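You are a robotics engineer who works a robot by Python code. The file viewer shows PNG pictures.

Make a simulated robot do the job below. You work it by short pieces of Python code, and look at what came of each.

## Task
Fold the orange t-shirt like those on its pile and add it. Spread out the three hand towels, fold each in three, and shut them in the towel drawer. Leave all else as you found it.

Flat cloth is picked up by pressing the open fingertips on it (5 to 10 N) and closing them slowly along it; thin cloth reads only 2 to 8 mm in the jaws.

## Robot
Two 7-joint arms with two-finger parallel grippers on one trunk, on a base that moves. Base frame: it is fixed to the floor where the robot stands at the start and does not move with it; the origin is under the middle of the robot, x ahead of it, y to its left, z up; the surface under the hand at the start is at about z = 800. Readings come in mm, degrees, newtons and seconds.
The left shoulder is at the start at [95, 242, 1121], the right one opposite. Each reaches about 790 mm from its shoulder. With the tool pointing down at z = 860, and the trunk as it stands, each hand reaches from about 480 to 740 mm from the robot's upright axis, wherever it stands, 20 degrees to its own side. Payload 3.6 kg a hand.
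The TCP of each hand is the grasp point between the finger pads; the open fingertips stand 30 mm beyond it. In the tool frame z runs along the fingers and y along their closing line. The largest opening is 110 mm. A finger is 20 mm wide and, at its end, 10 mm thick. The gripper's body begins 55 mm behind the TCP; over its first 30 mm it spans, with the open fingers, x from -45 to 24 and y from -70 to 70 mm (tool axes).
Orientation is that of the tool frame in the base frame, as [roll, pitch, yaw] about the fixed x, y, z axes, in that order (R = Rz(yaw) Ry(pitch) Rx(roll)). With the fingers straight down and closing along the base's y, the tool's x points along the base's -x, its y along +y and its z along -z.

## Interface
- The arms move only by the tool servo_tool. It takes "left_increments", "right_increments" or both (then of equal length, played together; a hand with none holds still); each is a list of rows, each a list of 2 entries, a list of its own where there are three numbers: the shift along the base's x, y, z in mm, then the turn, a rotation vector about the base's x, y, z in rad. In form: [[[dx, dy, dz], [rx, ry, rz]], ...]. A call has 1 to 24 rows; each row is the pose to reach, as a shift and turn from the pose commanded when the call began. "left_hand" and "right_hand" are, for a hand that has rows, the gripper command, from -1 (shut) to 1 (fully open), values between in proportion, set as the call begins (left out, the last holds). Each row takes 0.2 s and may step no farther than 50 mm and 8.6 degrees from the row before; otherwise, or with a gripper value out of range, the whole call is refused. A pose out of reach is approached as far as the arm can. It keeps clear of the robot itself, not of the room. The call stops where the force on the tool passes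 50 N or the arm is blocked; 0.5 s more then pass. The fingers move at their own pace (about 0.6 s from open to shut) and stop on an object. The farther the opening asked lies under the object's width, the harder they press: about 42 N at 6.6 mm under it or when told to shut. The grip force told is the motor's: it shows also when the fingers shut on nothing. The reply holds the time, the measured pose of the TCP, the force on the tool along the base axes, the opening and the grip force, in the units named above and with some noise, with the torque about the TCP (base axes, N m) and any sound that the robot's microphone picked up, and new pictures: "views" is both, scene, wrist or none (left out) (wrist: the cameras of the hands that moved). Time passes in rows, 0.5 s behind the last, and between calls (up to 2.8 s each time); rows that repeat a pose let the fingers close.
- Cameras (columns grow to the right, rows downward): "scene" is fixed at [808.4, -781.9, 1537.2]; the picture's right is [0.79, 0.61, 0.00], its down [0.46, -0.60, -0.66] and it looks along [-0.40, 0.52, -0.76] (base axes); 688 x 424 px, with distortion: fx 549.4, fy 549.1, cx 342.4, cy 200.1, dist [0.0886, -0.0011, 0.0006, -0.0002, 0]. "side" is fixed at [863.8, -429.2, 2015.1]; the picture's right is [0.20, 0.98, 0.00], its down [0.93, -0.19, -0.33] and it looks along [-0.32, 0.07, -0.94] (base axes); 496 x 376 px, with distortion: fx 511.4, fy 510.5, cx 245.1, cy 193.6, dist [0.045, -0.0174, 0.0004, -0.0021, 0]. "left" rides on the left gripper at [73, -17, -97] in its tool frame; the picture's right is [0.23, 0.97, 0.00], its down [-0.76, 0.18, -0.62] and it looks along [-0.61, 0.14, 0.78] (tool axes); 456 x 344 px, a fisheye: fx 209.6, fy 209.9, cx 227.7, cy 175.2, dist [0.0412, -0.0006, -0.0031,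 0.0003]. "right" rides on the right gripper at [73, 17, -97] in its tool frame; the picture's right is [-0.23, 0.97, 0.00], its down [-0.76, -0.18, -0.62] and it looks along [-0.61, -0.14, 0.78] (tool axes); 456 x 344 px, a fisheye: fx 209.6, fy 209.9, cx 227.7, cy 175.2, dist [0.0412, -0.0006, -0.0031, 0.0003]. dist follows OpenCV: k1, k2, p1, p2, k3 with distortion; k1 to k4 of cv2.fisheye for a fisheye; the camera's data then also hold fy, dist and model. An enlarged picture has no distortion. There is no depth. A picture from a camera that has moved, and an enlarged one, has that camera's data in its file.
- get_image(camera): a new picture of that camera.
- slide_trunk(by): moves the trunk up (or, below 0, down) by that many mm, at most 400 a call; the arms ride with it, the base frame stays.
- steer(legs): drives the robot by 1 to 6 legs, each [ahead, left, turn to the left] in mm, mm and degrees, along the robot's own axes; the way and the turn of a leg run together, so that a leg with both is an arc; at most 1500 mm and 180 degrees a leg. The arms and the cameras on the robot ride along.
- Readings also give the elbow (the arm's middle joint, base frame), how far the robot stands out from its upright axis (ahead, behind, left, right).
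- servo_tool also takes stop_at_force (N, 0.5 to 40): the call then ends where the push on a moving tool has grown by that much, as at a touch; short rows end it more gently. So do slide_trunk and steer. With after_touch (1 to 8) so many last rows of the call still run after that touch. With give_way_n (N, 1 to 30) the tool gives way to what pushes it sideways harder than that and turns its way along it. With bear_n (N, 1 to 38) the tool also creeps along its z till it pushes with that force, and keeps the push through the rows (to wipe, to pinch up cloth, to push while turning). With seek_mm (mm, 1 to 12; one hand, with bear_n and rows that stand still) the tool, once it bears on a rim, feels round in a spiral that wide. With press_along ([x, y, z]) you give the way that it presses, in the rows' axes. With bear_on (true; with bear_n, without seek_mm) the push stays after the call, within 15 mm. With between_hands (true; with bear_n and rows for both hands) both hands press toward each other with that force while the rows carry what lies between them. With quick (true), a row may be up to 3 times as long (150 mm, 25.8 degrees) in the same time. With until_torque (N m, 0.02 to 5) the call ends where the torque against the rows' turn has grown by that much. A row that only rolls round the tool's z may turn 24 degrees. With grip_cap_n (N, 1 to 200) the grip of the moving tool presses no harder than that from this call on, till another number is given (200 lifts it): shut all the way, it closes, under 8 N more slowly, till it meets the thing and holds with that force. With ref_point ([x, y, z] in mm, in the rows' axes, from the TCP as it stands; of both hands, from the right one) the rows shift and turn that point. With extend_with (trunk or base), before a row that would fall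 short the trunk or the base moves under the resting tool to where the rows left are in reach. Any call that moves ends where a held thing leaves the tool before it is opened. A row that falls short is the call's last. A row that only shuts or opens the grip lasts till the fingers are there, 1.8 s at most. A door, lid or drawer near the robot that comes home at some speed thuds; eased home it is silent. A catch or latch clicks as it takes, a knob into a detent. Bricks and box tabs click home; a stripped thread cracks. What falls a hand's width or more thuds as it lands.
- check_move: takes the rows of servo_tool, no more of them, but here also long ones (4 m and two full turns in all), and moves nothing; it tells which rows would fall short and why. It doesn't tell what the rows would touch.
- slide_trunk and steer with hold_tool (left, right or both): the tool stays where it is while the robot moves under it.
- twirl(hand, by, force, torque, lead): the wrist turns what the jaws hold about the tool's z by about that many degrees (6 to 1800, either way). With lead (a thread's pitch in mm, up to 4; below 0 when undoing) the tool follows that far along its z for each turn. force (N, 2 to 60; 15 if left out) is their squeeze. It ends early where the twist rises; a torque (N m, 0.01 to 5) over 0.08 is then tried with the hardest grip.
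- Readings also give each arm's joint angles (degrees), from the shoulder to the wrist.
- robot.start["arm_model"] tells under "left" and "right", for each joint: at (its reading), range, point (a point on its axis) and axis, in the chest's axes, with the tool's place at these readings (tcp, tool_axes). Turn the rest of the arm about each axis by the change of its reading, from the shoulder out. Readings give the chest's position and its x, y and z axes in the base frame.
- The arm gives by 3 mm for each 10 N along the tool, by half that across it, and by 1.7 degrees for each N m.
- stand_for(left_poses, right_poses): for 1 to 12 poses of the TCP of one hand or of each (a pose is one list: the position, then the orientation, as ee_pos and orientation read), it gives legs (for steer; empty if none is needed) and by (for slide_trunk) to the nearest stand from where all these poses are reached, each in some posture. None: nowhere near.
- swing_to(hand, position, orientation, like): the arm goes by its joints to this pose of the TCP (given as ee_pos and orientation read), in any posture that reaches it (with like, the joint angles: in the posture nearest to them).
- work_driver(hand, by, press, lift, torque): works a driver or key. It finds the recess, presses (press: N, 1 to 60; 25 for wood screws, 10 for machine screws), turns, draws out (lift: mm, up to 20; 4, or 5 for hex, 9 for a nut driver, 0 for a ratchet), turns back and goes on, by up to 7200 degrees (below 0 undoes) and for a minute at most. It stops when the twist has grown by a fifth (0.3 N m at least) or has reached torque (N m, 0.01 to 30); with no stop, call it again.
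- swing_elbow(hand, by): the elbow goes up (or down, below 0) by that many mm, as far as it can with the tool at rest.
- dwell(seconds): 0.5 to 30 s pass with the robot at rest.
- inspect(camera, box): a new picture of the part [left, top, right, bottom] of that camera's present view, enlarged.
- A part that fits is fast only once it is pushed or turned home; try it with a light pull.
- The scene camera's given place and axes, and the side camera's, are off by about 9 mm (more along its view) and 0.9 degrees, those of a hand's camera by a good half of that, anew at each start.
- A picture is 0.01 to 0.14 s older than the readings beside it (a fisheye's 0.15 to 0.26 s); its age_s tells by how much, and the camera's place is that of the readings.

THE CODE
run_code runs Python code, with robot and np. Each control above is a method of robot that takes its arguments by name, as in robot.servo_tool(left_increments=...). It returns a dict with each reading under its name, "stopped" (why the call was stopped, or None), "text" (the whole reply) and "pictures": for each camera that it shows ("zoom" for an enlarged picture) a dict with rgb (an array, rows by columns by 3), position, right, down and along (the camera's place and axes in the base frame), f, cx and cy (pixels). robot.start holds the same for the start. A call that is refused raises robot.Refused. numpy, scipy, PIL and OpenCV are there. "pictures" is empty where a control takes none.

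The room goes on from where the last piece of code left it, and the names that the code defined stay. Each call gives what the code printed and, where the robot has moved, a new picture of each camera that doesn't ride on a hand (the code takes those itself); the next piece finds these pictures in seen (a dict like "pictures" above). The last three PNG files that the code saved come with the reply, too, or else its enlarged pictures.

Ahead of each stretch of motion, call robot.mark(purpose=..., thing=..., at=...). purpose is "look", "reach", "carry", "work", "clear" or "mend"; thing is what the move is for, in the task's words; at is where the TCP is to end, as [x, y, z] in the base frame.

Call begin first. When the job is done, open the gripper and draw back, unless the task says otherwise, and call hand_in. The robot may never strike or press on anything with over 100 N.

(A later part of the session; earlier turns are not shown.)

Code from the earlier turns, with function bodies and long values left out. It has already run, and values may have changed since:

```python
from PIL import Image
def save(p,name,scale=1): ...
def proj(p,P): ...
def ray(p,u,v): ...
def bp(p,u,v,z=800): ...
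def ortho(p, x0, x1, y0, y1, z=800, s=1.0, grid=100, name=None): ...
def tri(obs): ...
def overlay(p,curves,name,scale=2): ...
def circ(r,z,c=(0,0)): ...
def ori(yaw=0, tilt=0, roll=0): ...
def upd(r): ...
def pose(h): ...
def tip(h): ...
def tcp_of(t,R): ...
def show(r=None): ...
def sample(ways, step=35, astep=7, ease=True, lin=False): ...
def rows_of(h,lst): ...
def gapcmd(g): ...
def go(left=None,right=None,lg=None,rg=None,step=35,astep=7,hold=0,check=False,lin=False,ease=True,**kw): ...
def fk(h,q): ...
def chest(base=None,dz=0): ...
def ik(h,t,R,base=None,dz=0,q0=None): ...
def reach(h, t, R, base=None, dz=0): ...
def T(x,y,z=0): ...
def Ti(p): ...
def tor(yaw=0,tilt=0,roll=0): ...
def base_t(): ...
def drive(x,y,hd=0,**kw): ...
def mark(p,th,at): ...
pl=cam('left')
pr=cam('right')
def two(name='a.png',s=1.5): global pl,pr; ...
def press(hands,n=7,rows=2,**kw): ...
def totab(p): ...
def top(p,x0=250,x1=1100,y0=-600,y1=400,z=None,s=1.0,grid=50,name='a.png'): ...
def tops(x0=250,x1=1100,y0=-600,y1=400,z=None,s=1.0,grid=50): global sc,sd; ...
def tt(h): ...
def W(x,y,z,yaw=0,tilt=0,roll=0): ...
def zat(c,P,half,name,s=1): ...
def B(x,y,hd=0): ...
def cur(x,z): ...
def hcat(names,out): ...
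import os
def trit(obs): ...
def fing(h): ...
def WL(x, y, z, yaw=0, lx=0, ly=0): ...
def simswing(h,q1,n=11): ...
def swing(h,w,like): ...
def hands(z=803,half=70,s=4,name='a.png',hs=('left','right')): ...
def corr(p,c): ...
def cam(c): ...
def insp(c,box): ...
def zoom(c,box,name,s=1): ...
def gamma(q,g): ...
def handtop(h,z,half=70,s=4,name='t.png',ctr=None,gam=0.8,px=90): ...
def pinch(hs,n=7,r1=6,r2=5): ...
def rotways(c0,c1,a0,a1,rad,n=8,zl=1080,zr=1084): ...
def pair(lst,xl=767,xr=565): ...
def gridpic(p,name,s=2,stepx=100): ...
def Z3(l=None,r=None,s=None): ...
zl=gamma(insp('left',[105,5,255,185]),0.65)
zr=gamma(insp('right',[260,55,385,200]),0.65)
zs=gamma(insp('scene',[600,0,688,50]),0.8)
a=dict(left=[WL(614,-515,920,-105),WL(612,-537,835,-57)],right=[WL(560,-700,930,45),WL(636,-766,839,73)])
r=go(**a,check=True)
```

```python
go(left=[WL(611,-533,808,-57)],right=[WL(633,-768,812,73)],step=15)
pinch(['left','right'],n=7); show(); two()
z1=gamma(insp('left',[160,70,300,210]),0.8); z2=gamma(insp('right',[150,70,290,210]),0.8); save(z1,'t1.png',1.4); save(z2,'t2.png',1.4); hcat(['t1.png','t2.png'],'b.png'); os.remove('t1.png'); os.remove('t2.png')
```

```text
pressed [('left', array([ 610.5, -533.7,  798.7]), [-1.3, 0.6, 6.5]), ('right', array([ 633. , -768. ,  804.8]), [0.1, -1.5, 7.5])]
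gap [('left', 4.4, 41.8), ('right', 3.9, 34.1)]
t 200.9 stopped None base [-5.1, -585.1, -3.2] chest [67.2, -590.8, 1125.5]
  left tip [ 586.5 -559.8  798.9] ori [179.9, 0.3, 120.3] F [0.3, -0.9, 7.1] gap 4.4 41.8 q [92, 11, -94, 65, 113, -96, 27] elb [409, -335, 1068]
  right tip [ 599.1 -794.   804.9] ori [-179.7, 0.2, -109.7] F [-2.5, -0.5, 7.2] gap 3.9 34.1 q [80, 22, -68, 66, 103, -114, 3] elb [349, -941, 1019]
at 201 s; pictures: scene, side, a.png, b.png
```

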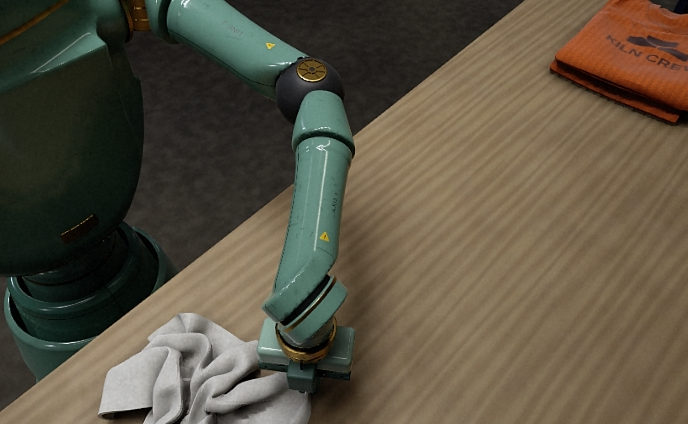

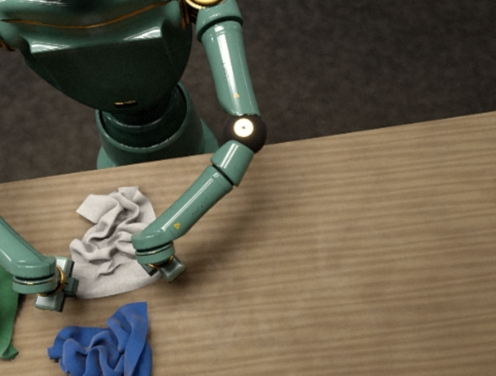

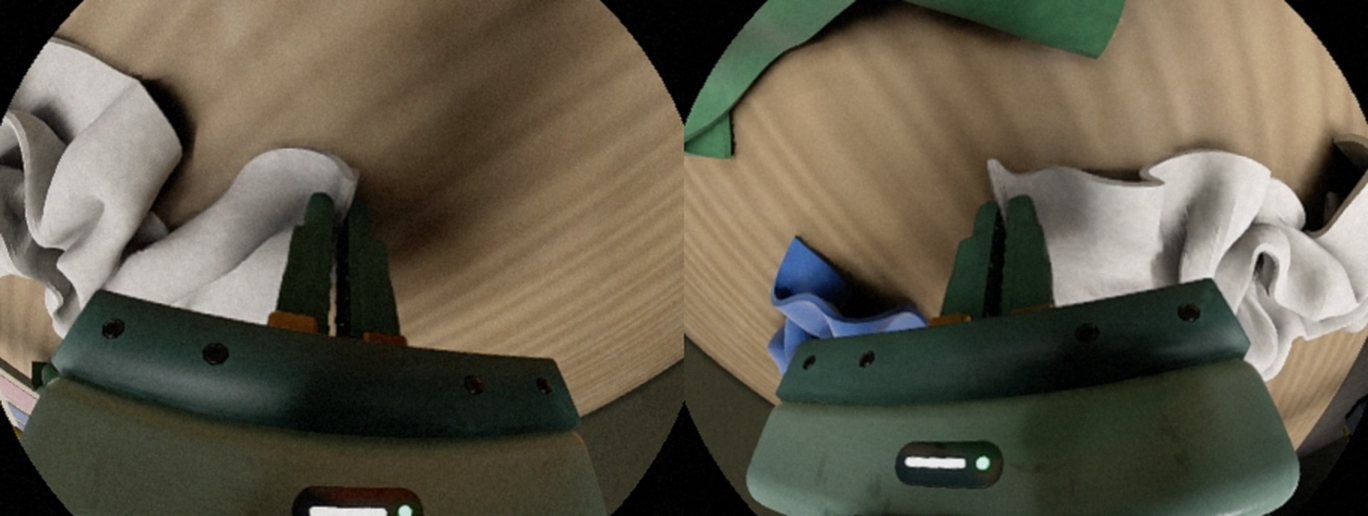

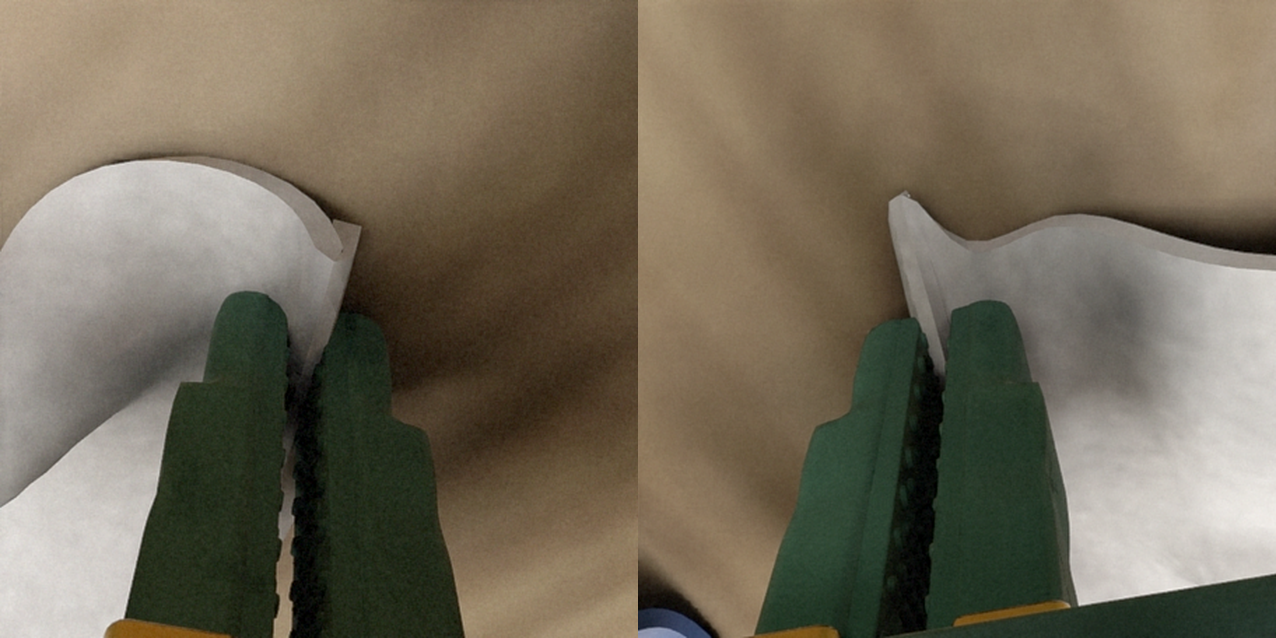

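```python
def both(lst,yc,half,dzr=4,yl=-90,yr=90):
    # rows of (x,z,lean[,yc]) for the two hands holding an edge that runs along y
    L_=[];R_=[]
    for e in lst:
        x,z,l=e[:3]; c=e[3] if len(e)>3 else yc
        L_.append(WL(x,c+half,z,yl,l)); R_.append(WL(x,c-half,z+dzr,yr,l))
    return dict(left=L_,right=R_)
mark('work','white hand towel',T(560,-470,1280))
a=both([(590,1000,15,-635),(570,1150,40,-610),(560,1290,60,-590)],0,126)
a['left'].insert(0,WL(610,-530,850,-70,0)); a['right'].insert(0,WL(625,-768,855,80,0))
r=go(**a,check=True)
if 'every row' in r['text']:
    go(**a,step=38,grip_cap_n=200); show(); two()
```

```text
16 rows: every row is in reach
t 204.5 stopped None base [-5.1, -585.1, -3.2] chest [69.0, -590.7, 1124.3]
  left tip [ 539.5 -487.1 1286.8] ori [120.4, 0.0, 87.4] F [-0.6, -4.7, 0.3] gap 4.1 41.9 q [139, 34, -77, 110, 112, -119, 23] elb [325, -211, 1290]
  right tip [ 528.8 -738.3 1291.2] ori [-120.3, 0.0, -92.0] F [-0.8, 2.2, -0.6] gap 3.9 33.4 q [126, 29, -61, 108, 114, -136, 27] elb [321, -977, 1250]
at 205 s; pictures: scene, side, a.png
```

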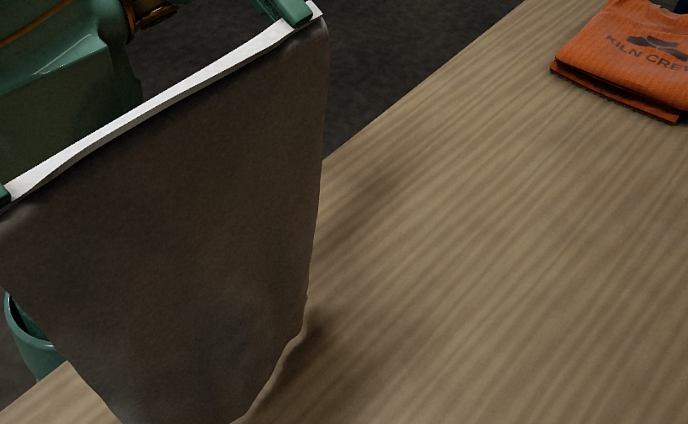

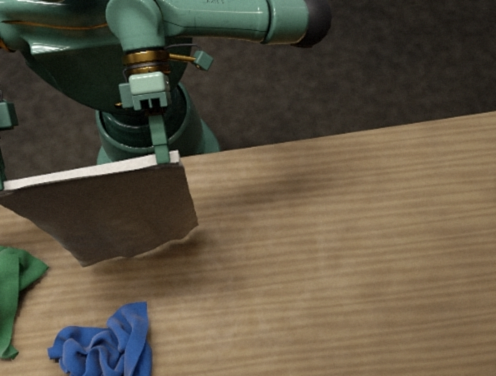

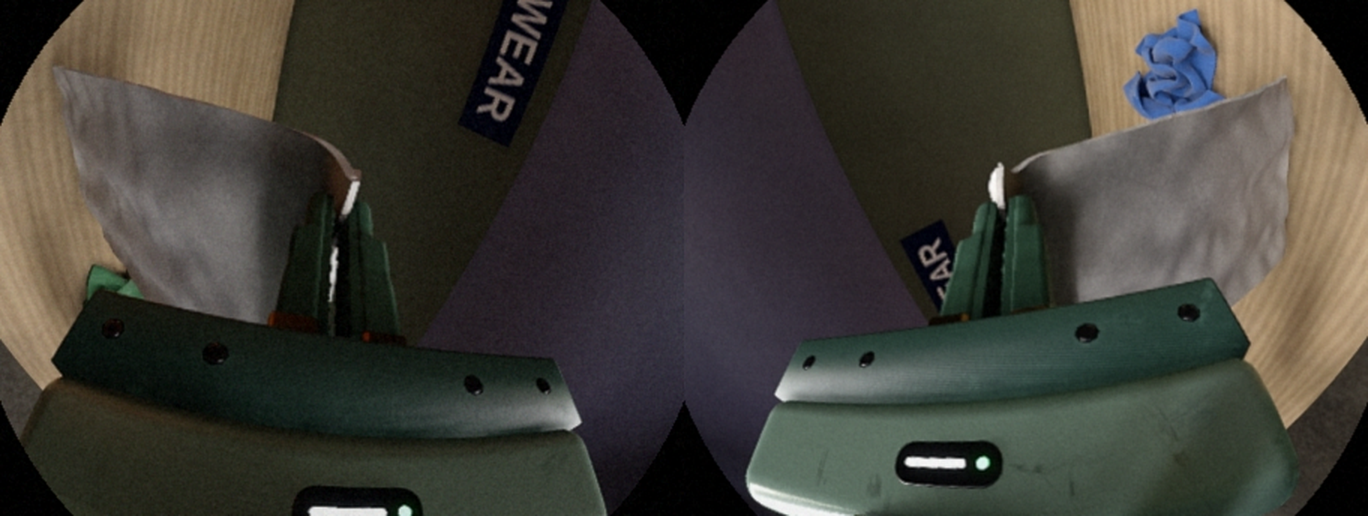

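```python
sd=cam('side'); sc=cam('scene'); pl=cam('left'); pr=cam('right')
save(sd,'a.png',2); 
im=np.concatenate([pl['rgb'],pr['rgb']],1).astype(np.uint8); Image.fromarray(im).resize((1368,516),Image.LANCZOS).save('b.png'); save(sc,'c.png',1.5)
print(trit([(sd,199,224),(pl,54/1.5,68/1.5),(sc,301,332)]), trit([(sd,83,266),(pr,(1286-684)/1.5,78/1.5)]))
print(trit([(sd,177,151),(sc,323,13)]))
```

```text
(array([ 548.3, -460.3,  803.8]), [23.7, 28.7, 30.2]) (array([ 593.9, -721.6,  843. ]), [1.5, 1.5])
(array([ 557. , -441.1, 1296.3]), [6.6, 6.6])
at 208 s; pictures: a.png, b.png, c.png
```

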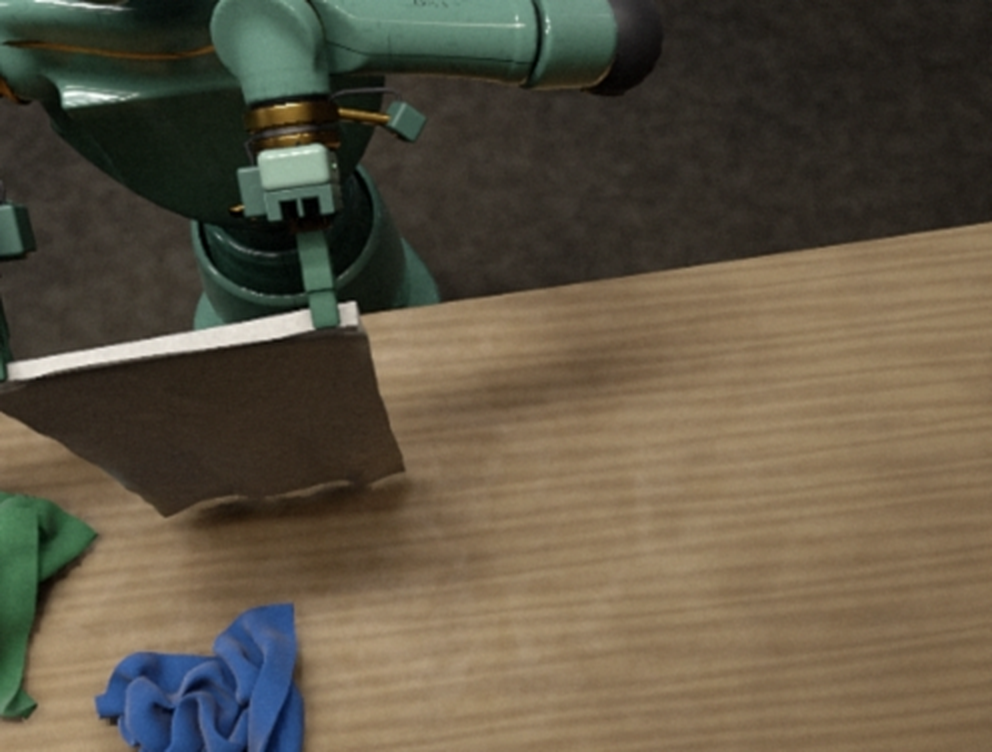

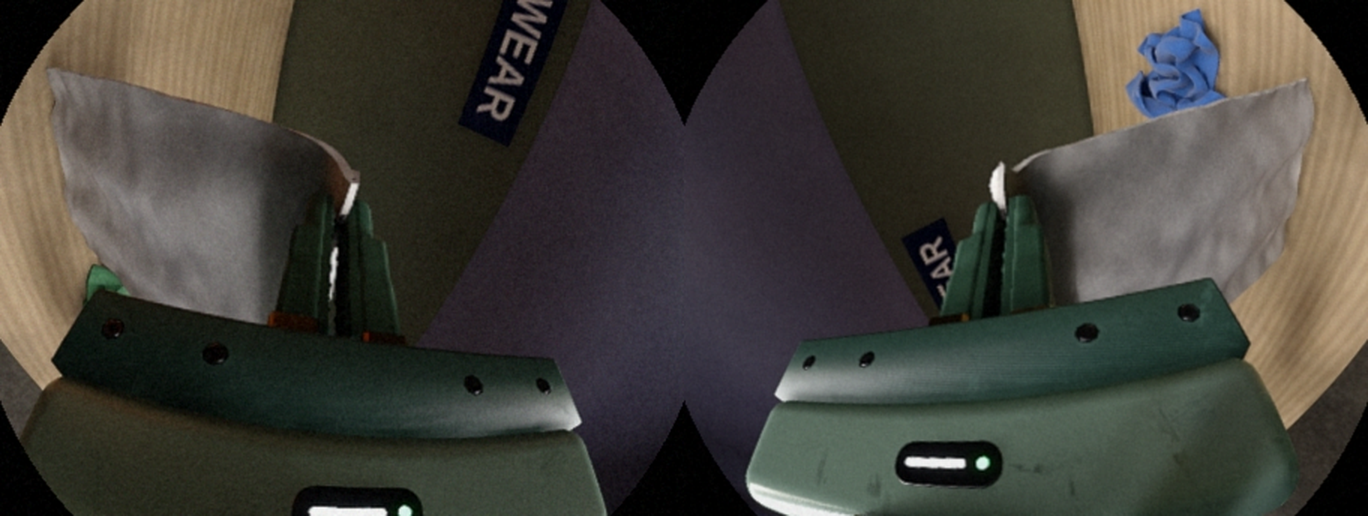

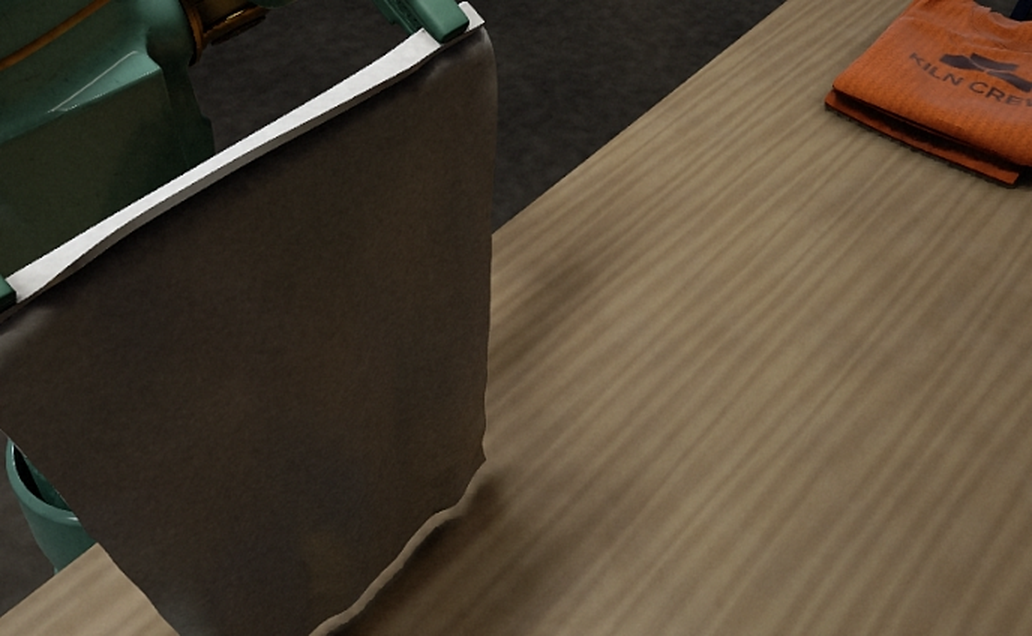

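```python
print(trit([(sd,202,234.5),(pl,48/1.5,69/1.5),(sc,486/1.5,460/1.5)]), trit([(sd,83,258),(pr,(1306-684)/1.5,79/1.5)]))
print(tt('left'),tt('right'))
```

```text
(array([ 557.2, -444.1,  819.9]), [1.4, 3.3, 3.5]) (array([ 569.7, -724.6,  825.1]), [2.8, 2.8])
[ 559.87677959 -463.56417377 1286.81898708] [ 559.86340356 -715.02478032 1291.16417129]
at 208 s; pictures: none, as the robot has not moved
```

```python
mark('carry','white hand towel',T(300,275,1215))
drive(-60,160,0); print(tt('left'),tt('right'))
a=both([(400,1287,50),(325,1270,42),(318,1203,40)],150,124)
r=go(**a,check=True)
if 'every row' in r['text']:
    go(**a,step=25); show(); two()
```

```text
drive -> [-59.6 161.3  -0.4] None
[ 483.47271551  288.29236737 1286.81898708] [ 484.54891656   37.03352748 1290.46417129]
8 rows: every row is in reach
t 215.5 stopped None base [-52.7, 163.6, -2.9] chest [24.9, 162.2, 1124.0]
  left tip [ 328.5  260.7 1203.2] ori [139.7, 0.0, 87.6] F [-0.6, -3.2, 0.3] gap 4.1 41.7 q [157, 36, -83, 129, 148, -117, 44] elb [218, 553, 1343]
  right tip [ 317.7   13.3 1207.2] ori [-139.7, 0.0, -92.3] F [-0.7, 1.0, 0.0] gap 3.9 33.6 q [148, 39, -73, 130, 152, -128, 48] elb [197, -263, 1313]
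at 216 s; pictures: scene, side, a.png
```

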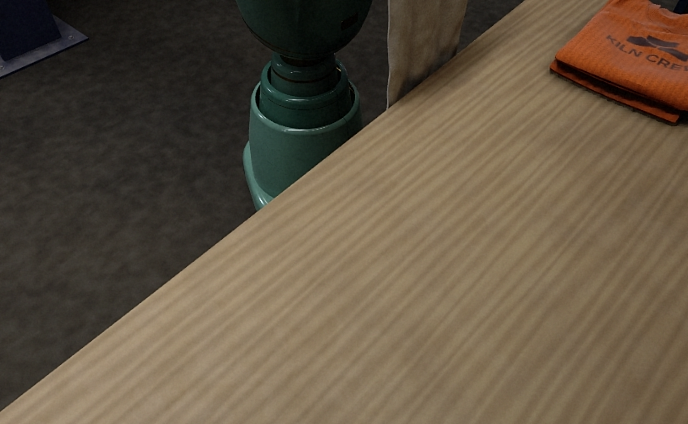

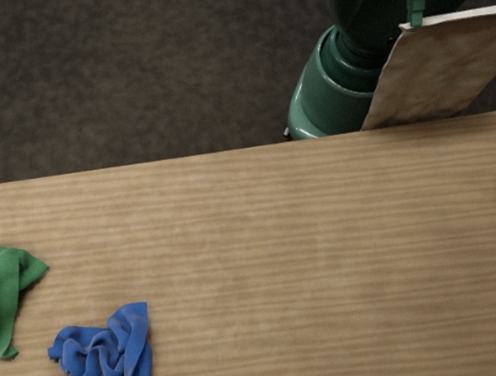

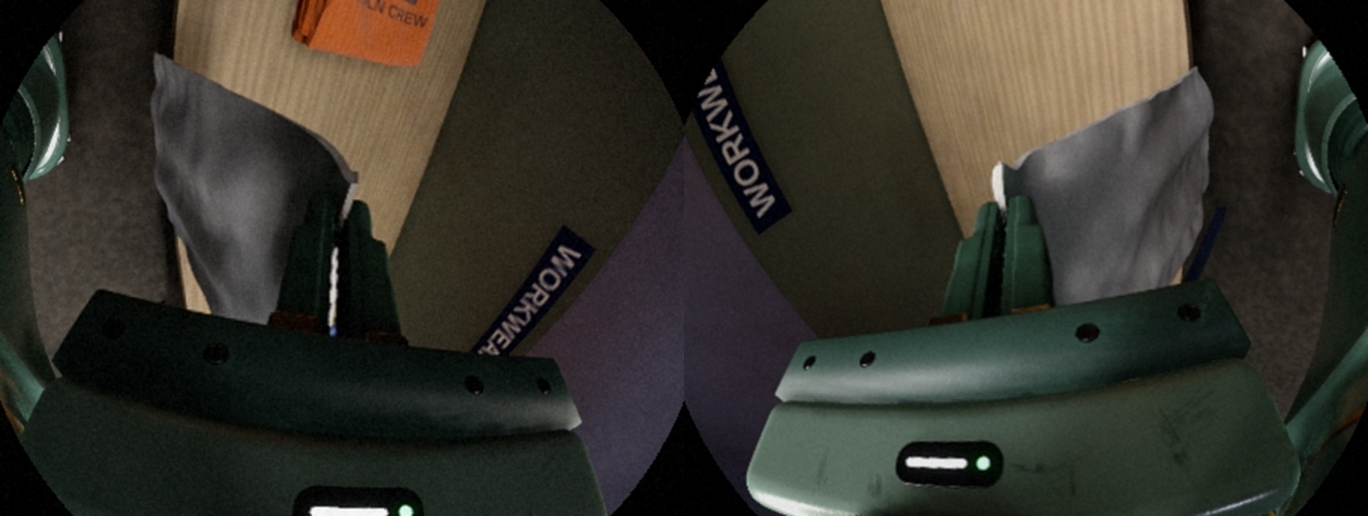

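```python
mark('work','white hand towel',T(805,274,845))
drive(80,155,0)
a=both([(560,1115,38),(660,1015,34),(760,898,28),(818,818,24)],150,123.5)
r=go(**a,check=True)
if 'every row' in r['text']:
    go(**a,step=32); show(); two(); tops(x0=300,x1=900,y0=-200,y1=400,z=803)
```

```text
drive -> [ 78.7 158.2   0.4] None
17 rows: every row is in reach
t 223.1 stopped None base [85.2, 154.7, -2.1] chest [161.4, 151.6, 1124.5]
  left tip [828.7 238.1 817.5] ori [155.9, 0.2, 87.6] F [-0.6, -0.5, 0.3] gap 4.1 42.2 q [90, 8, -84, 44, 85, -76, -28] elb [496, 397, 1055]
  right tip [818.   -8.7 821.4] ori [-155.9, 0.0, -92.2] F [-0.9, -0.6, 0.1] gap 3.9 33.4 q [84, 11, -69, 48, 75, -84, -30] elb [469, -134, 1033]
at 223 s; pictures: scene, side, a.png, b.png, c.png
```

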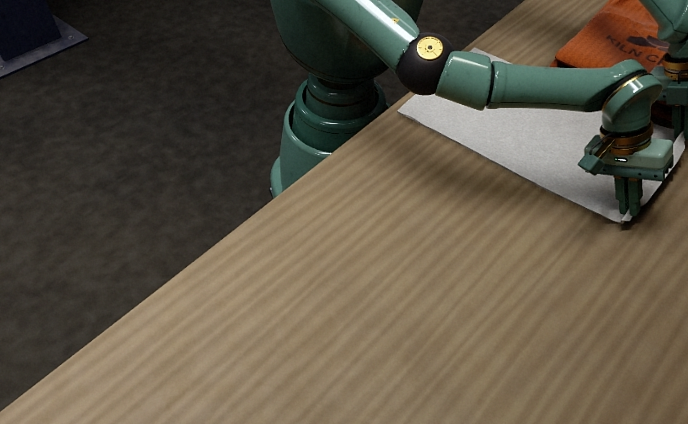

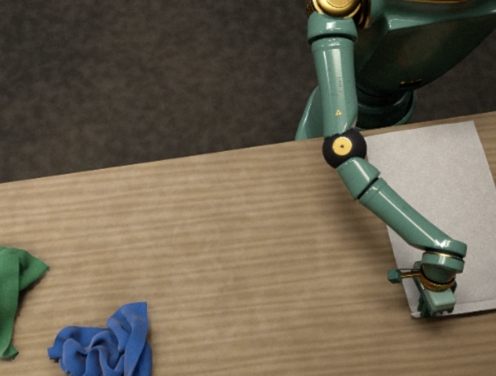

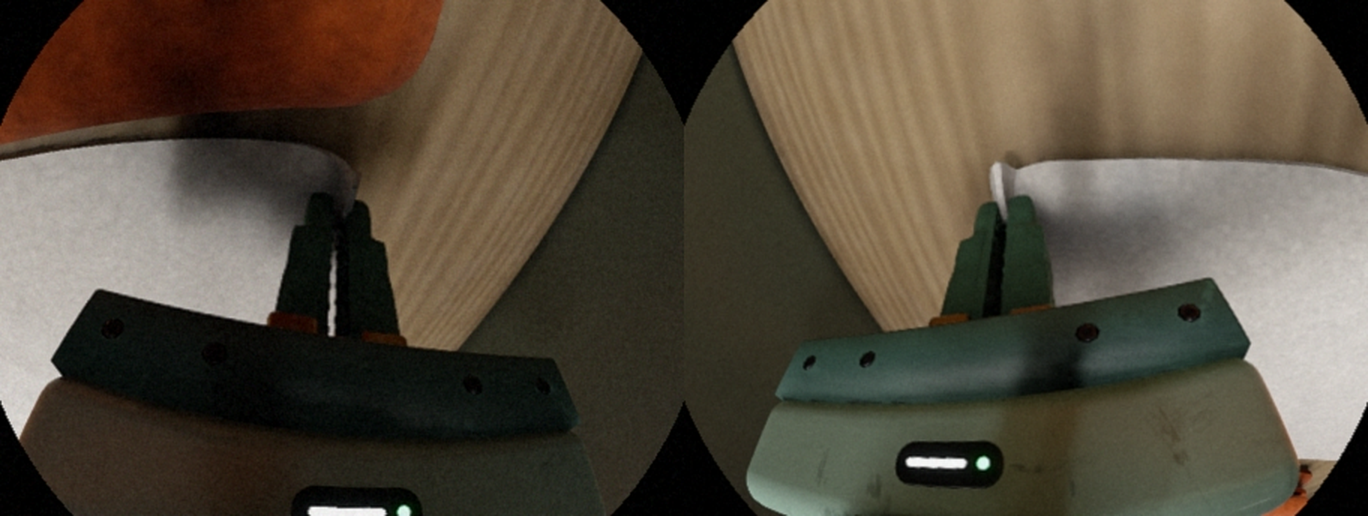

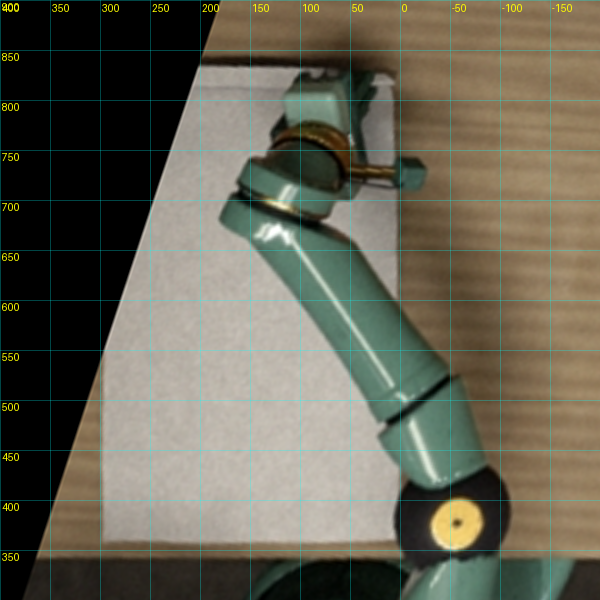

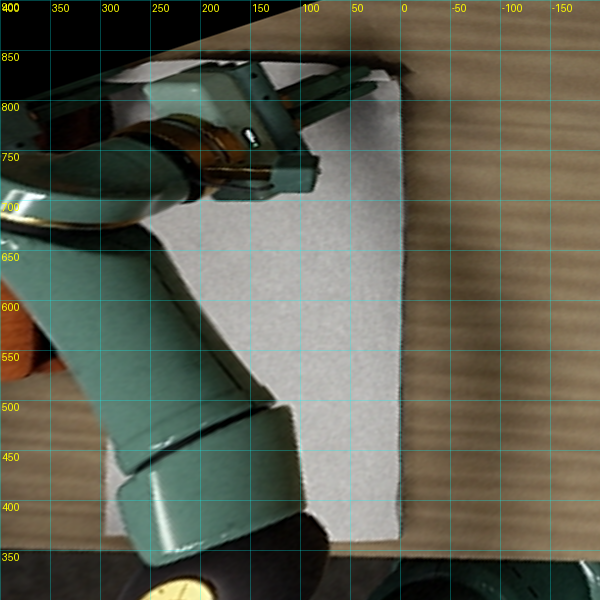

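```python
mark('clear','white hand towel',T(640,280,1010))
a=both([(818,820,24),(812,850,22),(650,980,5)],150,124)
go(**a,step=25,lg=36,rg=36); show(); two(); tops(x0=300,x1=900,y0=-200,y1=400,z=803)
```

```text
t 225.9 stopped None base [85.3, 154.7, -2.1] chest [161.9, 151.5, 1123.8]
  left tip [661.7 247.1 979.9] ori [175.1, -0.2, 87.4] F [0.2, -0.5, 0.2] gap 36.1 0.0 q [109, 25, -86, 85, 131, -117, 9] elb [486, 488, 1159]
  right tip [650.7  -2.1 984.3] ori [-175.1, 0.1, -92.7] F [-0.4, -0.4, 0.3] gap 35.9 0.0 q [101, 27, -73, 87, 131, -131, 16] elb [457, -218, 1124]
at 226 s; pictures: scene, side, a.png, b.png, c.png
```

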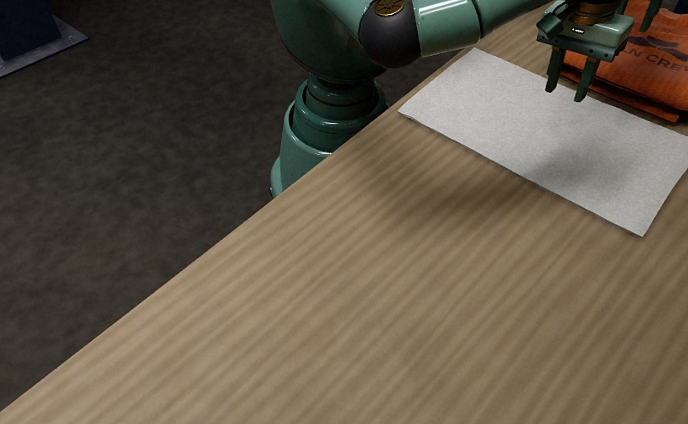

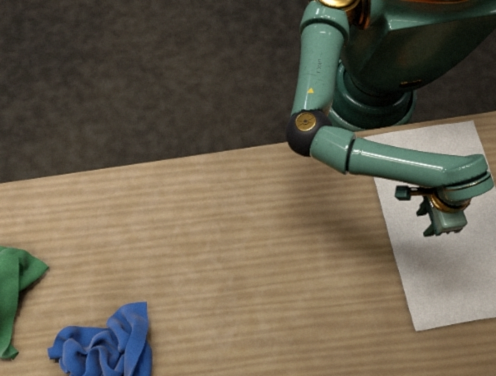

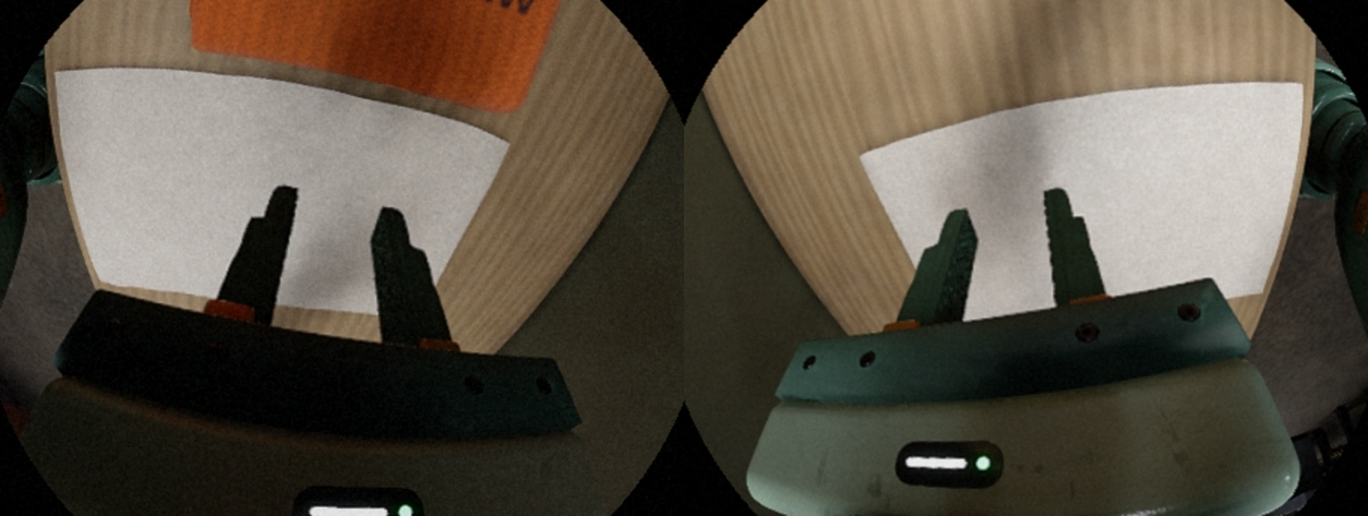

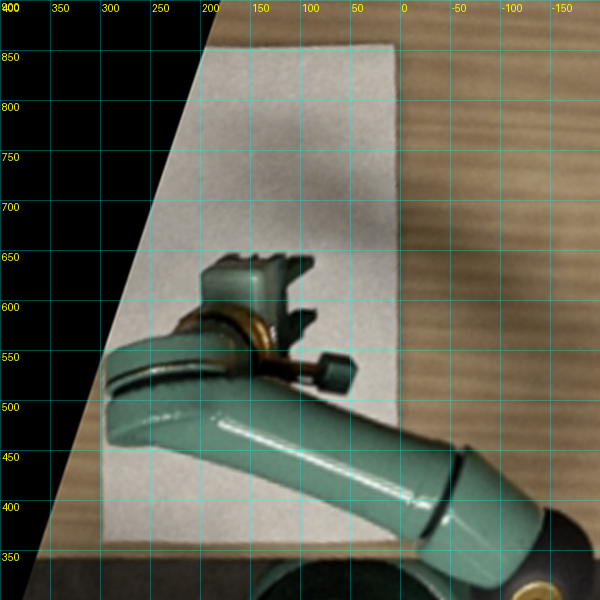

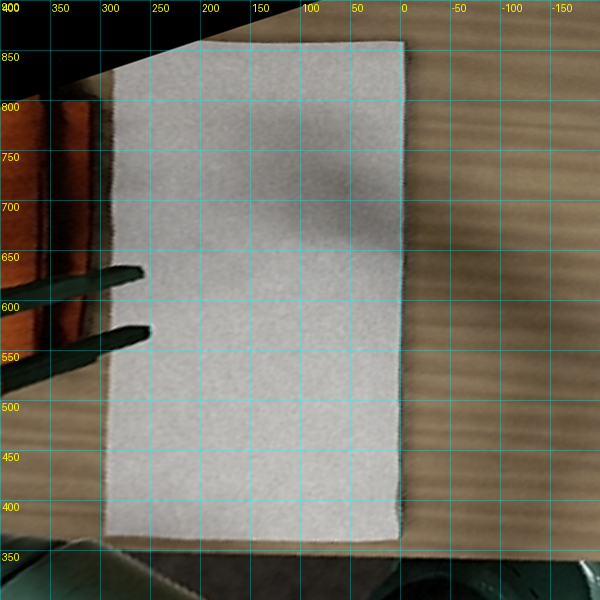

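```python
mark('reach','blue hand towel',T(660,-580,1010))
drive(85,-715,0); show(); two()
def zoomat(c,P,px):
    p=cam(c); H,Wd=p['rgb'].shape[:2]; u,v=proj(p,np.array(P,float))
    hw=px*(Wd/H if c in('scene','side') else 1)
    u=np.clip(u,hw,Wd-hw); v=np.clip(v,px,H-px)
    return insp(c,[u-hw,v-px,u+hw,v+px])
zl=gamma(zoomat('left',T(810,-700,820),75),0.7); zr=gamma(zoomat('right',T(810,-700,820),75),0.7); save(zl,'b.png',2); save(zr,'c.png',2)
```

```text
drive -> [ 8.560e+01 -7.234e+02  2.000e-01] None
t 230.9 stopped None base [54.6, -726.4, -2.2] chest [131.4, -725.7, 1124.0]
  left tip [ 631.1 -629.7  979.9] ori [175.2, -0.2, 87.5] F [-0.1, -0.2, 0.1] gap 36.1 0.1 q [109, 25, -86, 85, 131, -117, 9] elb [455, -390, 1159]
  right tip [ 620.6 -878.5  984.6] ori [-175.1, 0.1, -92.6] F [-0.6, -0.5, 0.3] gap 35.9 0.1 q [101, 27, -73, 87, 131, -131, 16] elb [427, -1096, 1124]
at 231 s; pictures: scene, side, a.png, b.png, c.png
```

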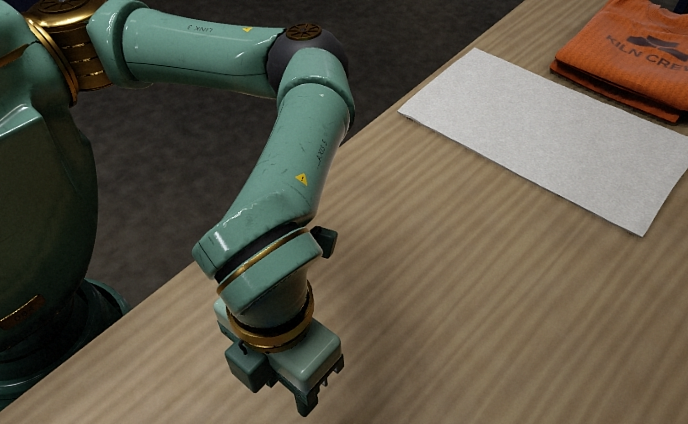

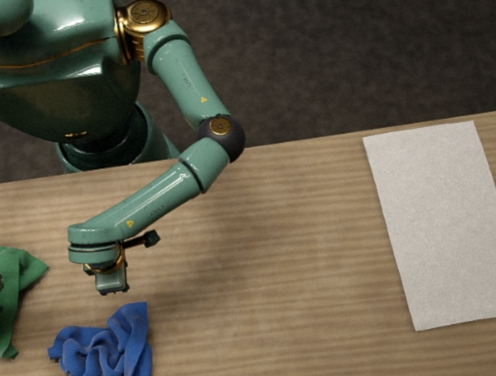

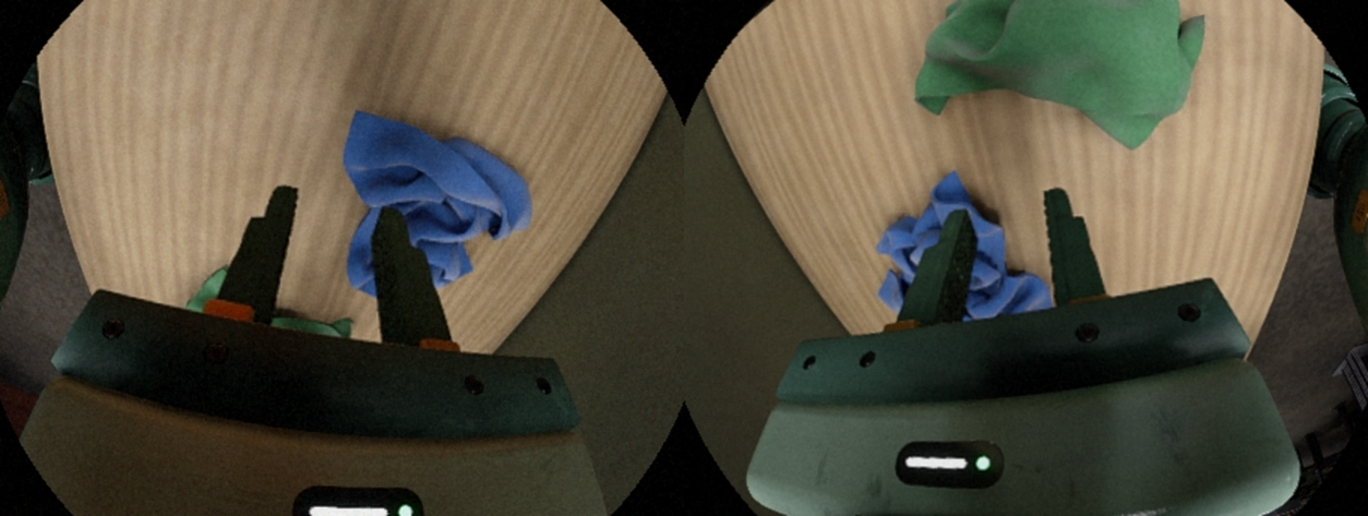

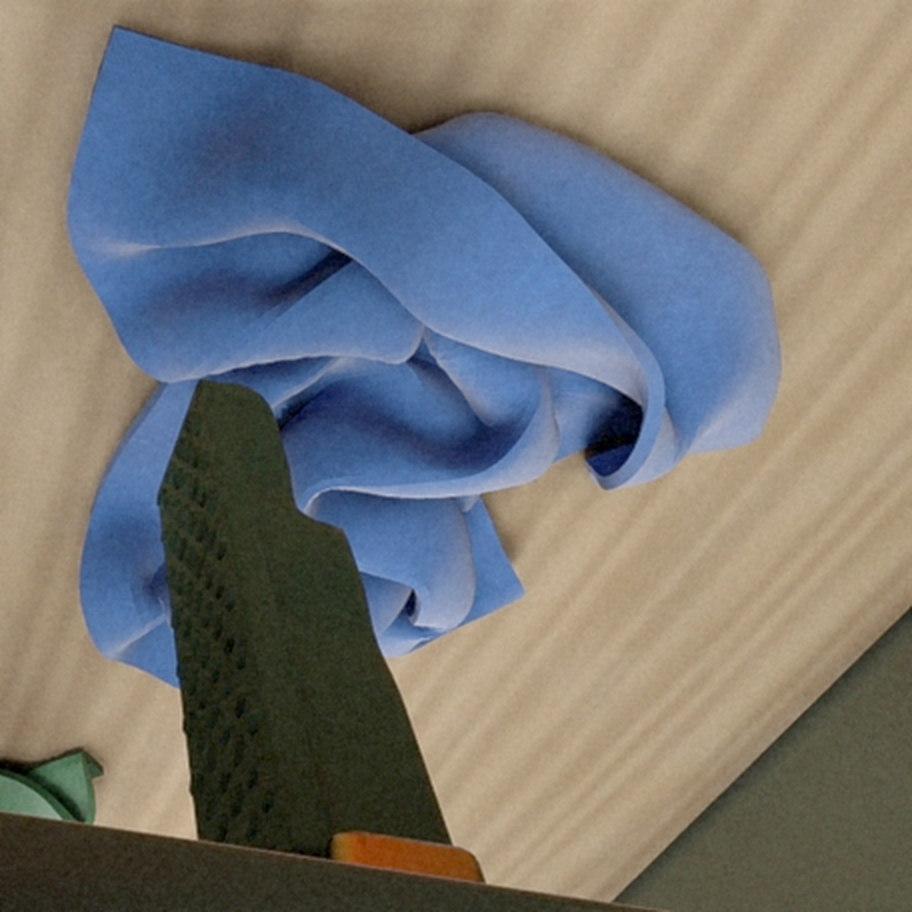

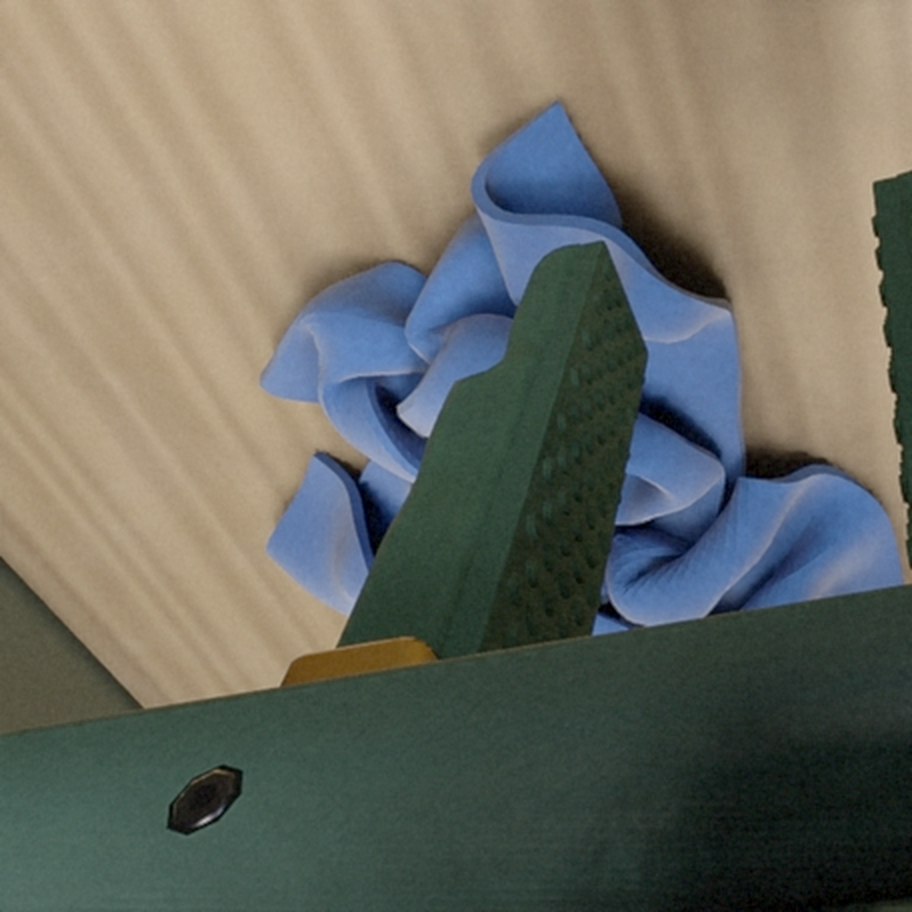

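```python
show()
two('a.png')
save(zl,'b.png',2); save(zr,'c.png',2)
```

```text
t 230.9 stopped None base [54.6, -726.4, -2.2] chest [131.4, -725.7, 1124.0]
  left tip [ 631.1 -629.7  979.9] ori [175.2, -0.2, 87.5] F [-0.1, -0.2, 0.1] gap 36.1 0.1 q [109, 25, -86, 85, 131, -117, 9] elb [455, -390, 1159]
  right tip [ 620.6 -878.5  984.6] ori [-175.1, 0.1, -92.6] F [-0.6, -0.5, 0.3] gap 35.9 0.1 q [101, 27, -73, 87, 131, -131, 16] elb [427, -1096, 1124]
at 231 s; pictures: a.png, b.png, c.png
```

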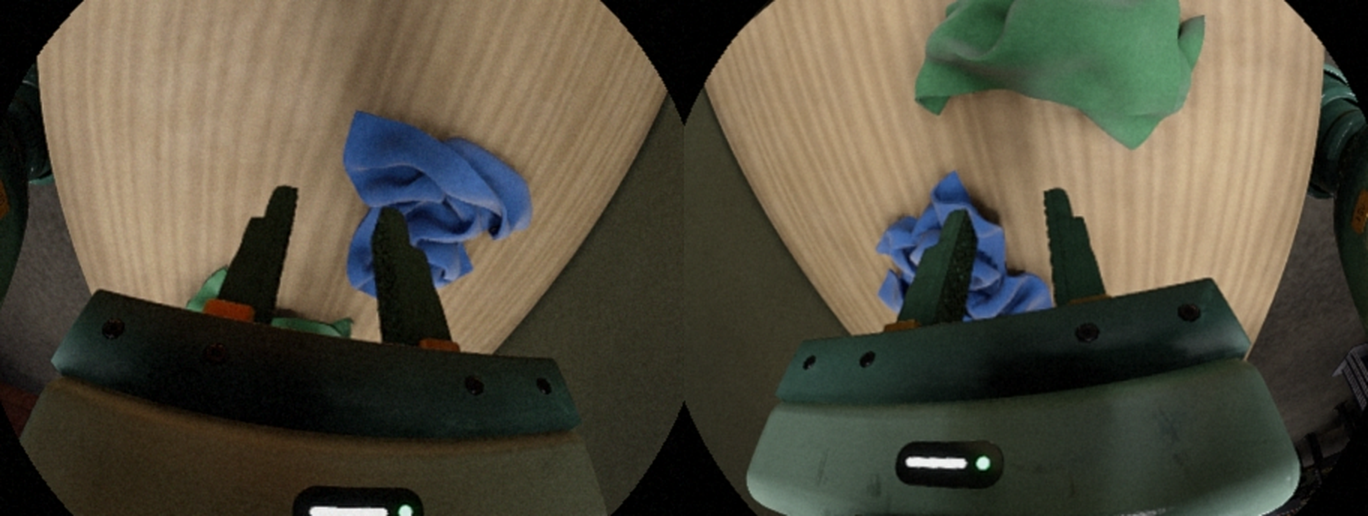

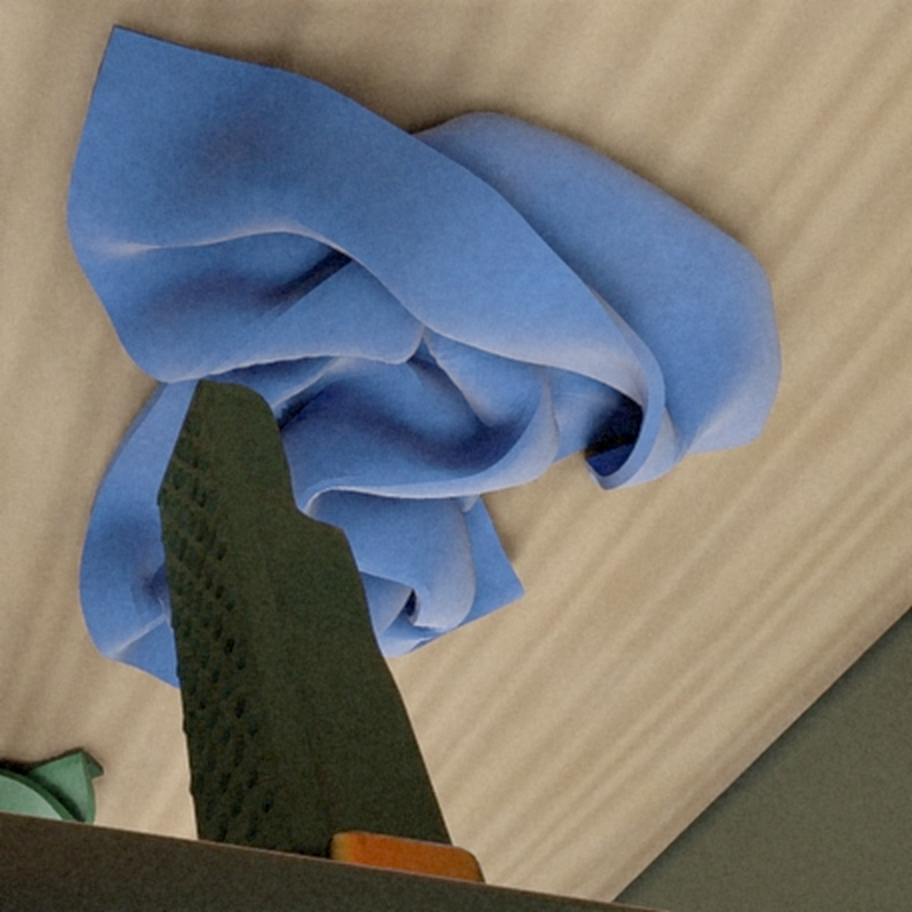

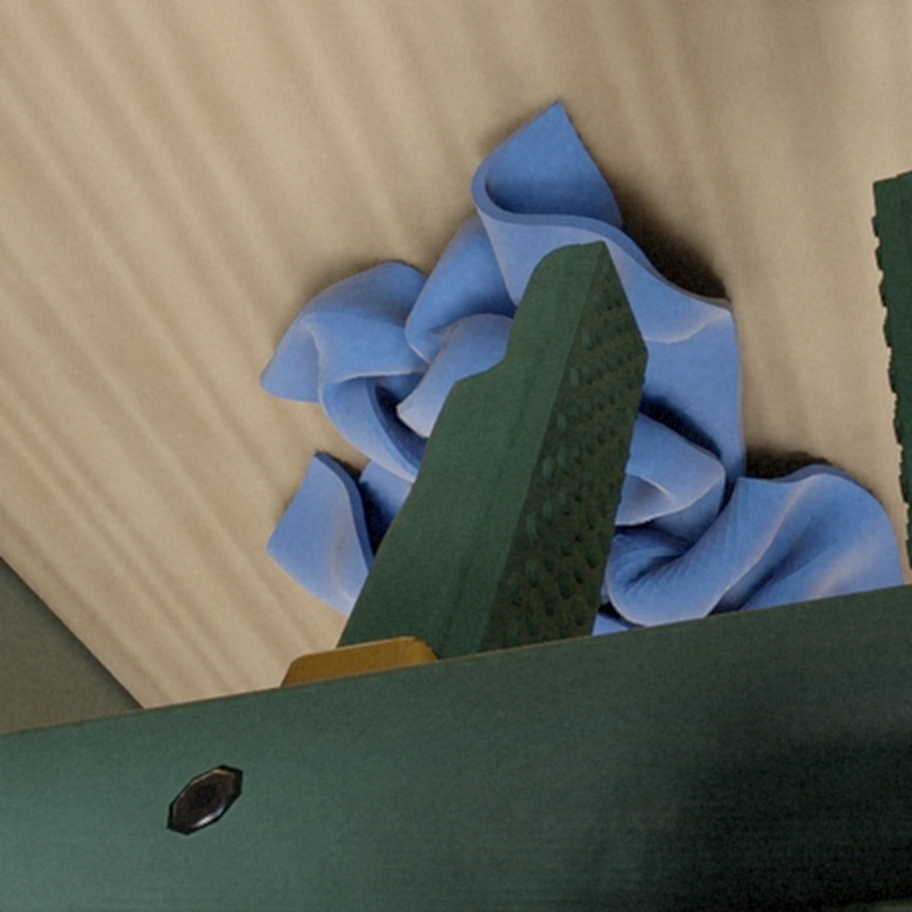

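```python
zs=zat('side',T(800,-700,815),190,'a.png',2)
zc=zat('scene',T(800,-680,815),190,'b.png',2)
save(cam('scene'),'c.png',1.5)
for n,(p,u,v) in dict(c1=(zl,115/2,27/2),c2=(zr,557/2,100/2),c3=(zl,522/2,593/2),c3r=(zr,262/2,382/2)).items():
    print(n, np.round(Ti(*bp(p,u,v,803)) if False else Ti(bp(p,u,v,803)),1) if True else '')
```

```text
Traceback (most recent call last):
  File "code93", line 1, in <module>
    zs=zat('side',T(800,-700,815),190,'a.png',2)
  File "code19", line 8, in zat
    return zoom(c,[u-hw,v-half,u+hw,v+half],name,s)
  File "code46", line 18, in zoom
    z=insp(c,box); save(z,name,s); return z
  File "code46", line 16, in insp
    def insp(c,box): return corr(robot.inspect(camera=c,box=[int(b) for b in box])['pictures']['zoom'],c)
                                 ~~~~~~~~~~~~~^^^^^^^^^^^^^^^^^^^^^^^^^^^^^^^^^^^^
Refused: -5 is not a number from 0 to 496
at 231 s; pictures: none, as the robot has not moved
```

```python
ps=cam('side'); pc=cam('scene')
save(ps,'a.png',2); save(pc,'b.png',1.6)
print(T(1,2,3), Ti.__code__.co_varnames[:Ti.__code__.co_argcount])
print(proj(ps,T(800,-700,815)), proj(pc,T(800,-700,815)))
```

```text
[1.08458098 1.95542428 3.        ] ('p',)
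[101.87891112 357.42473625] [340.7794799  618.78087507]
at 231 s; pictures: a.png, b.png
```

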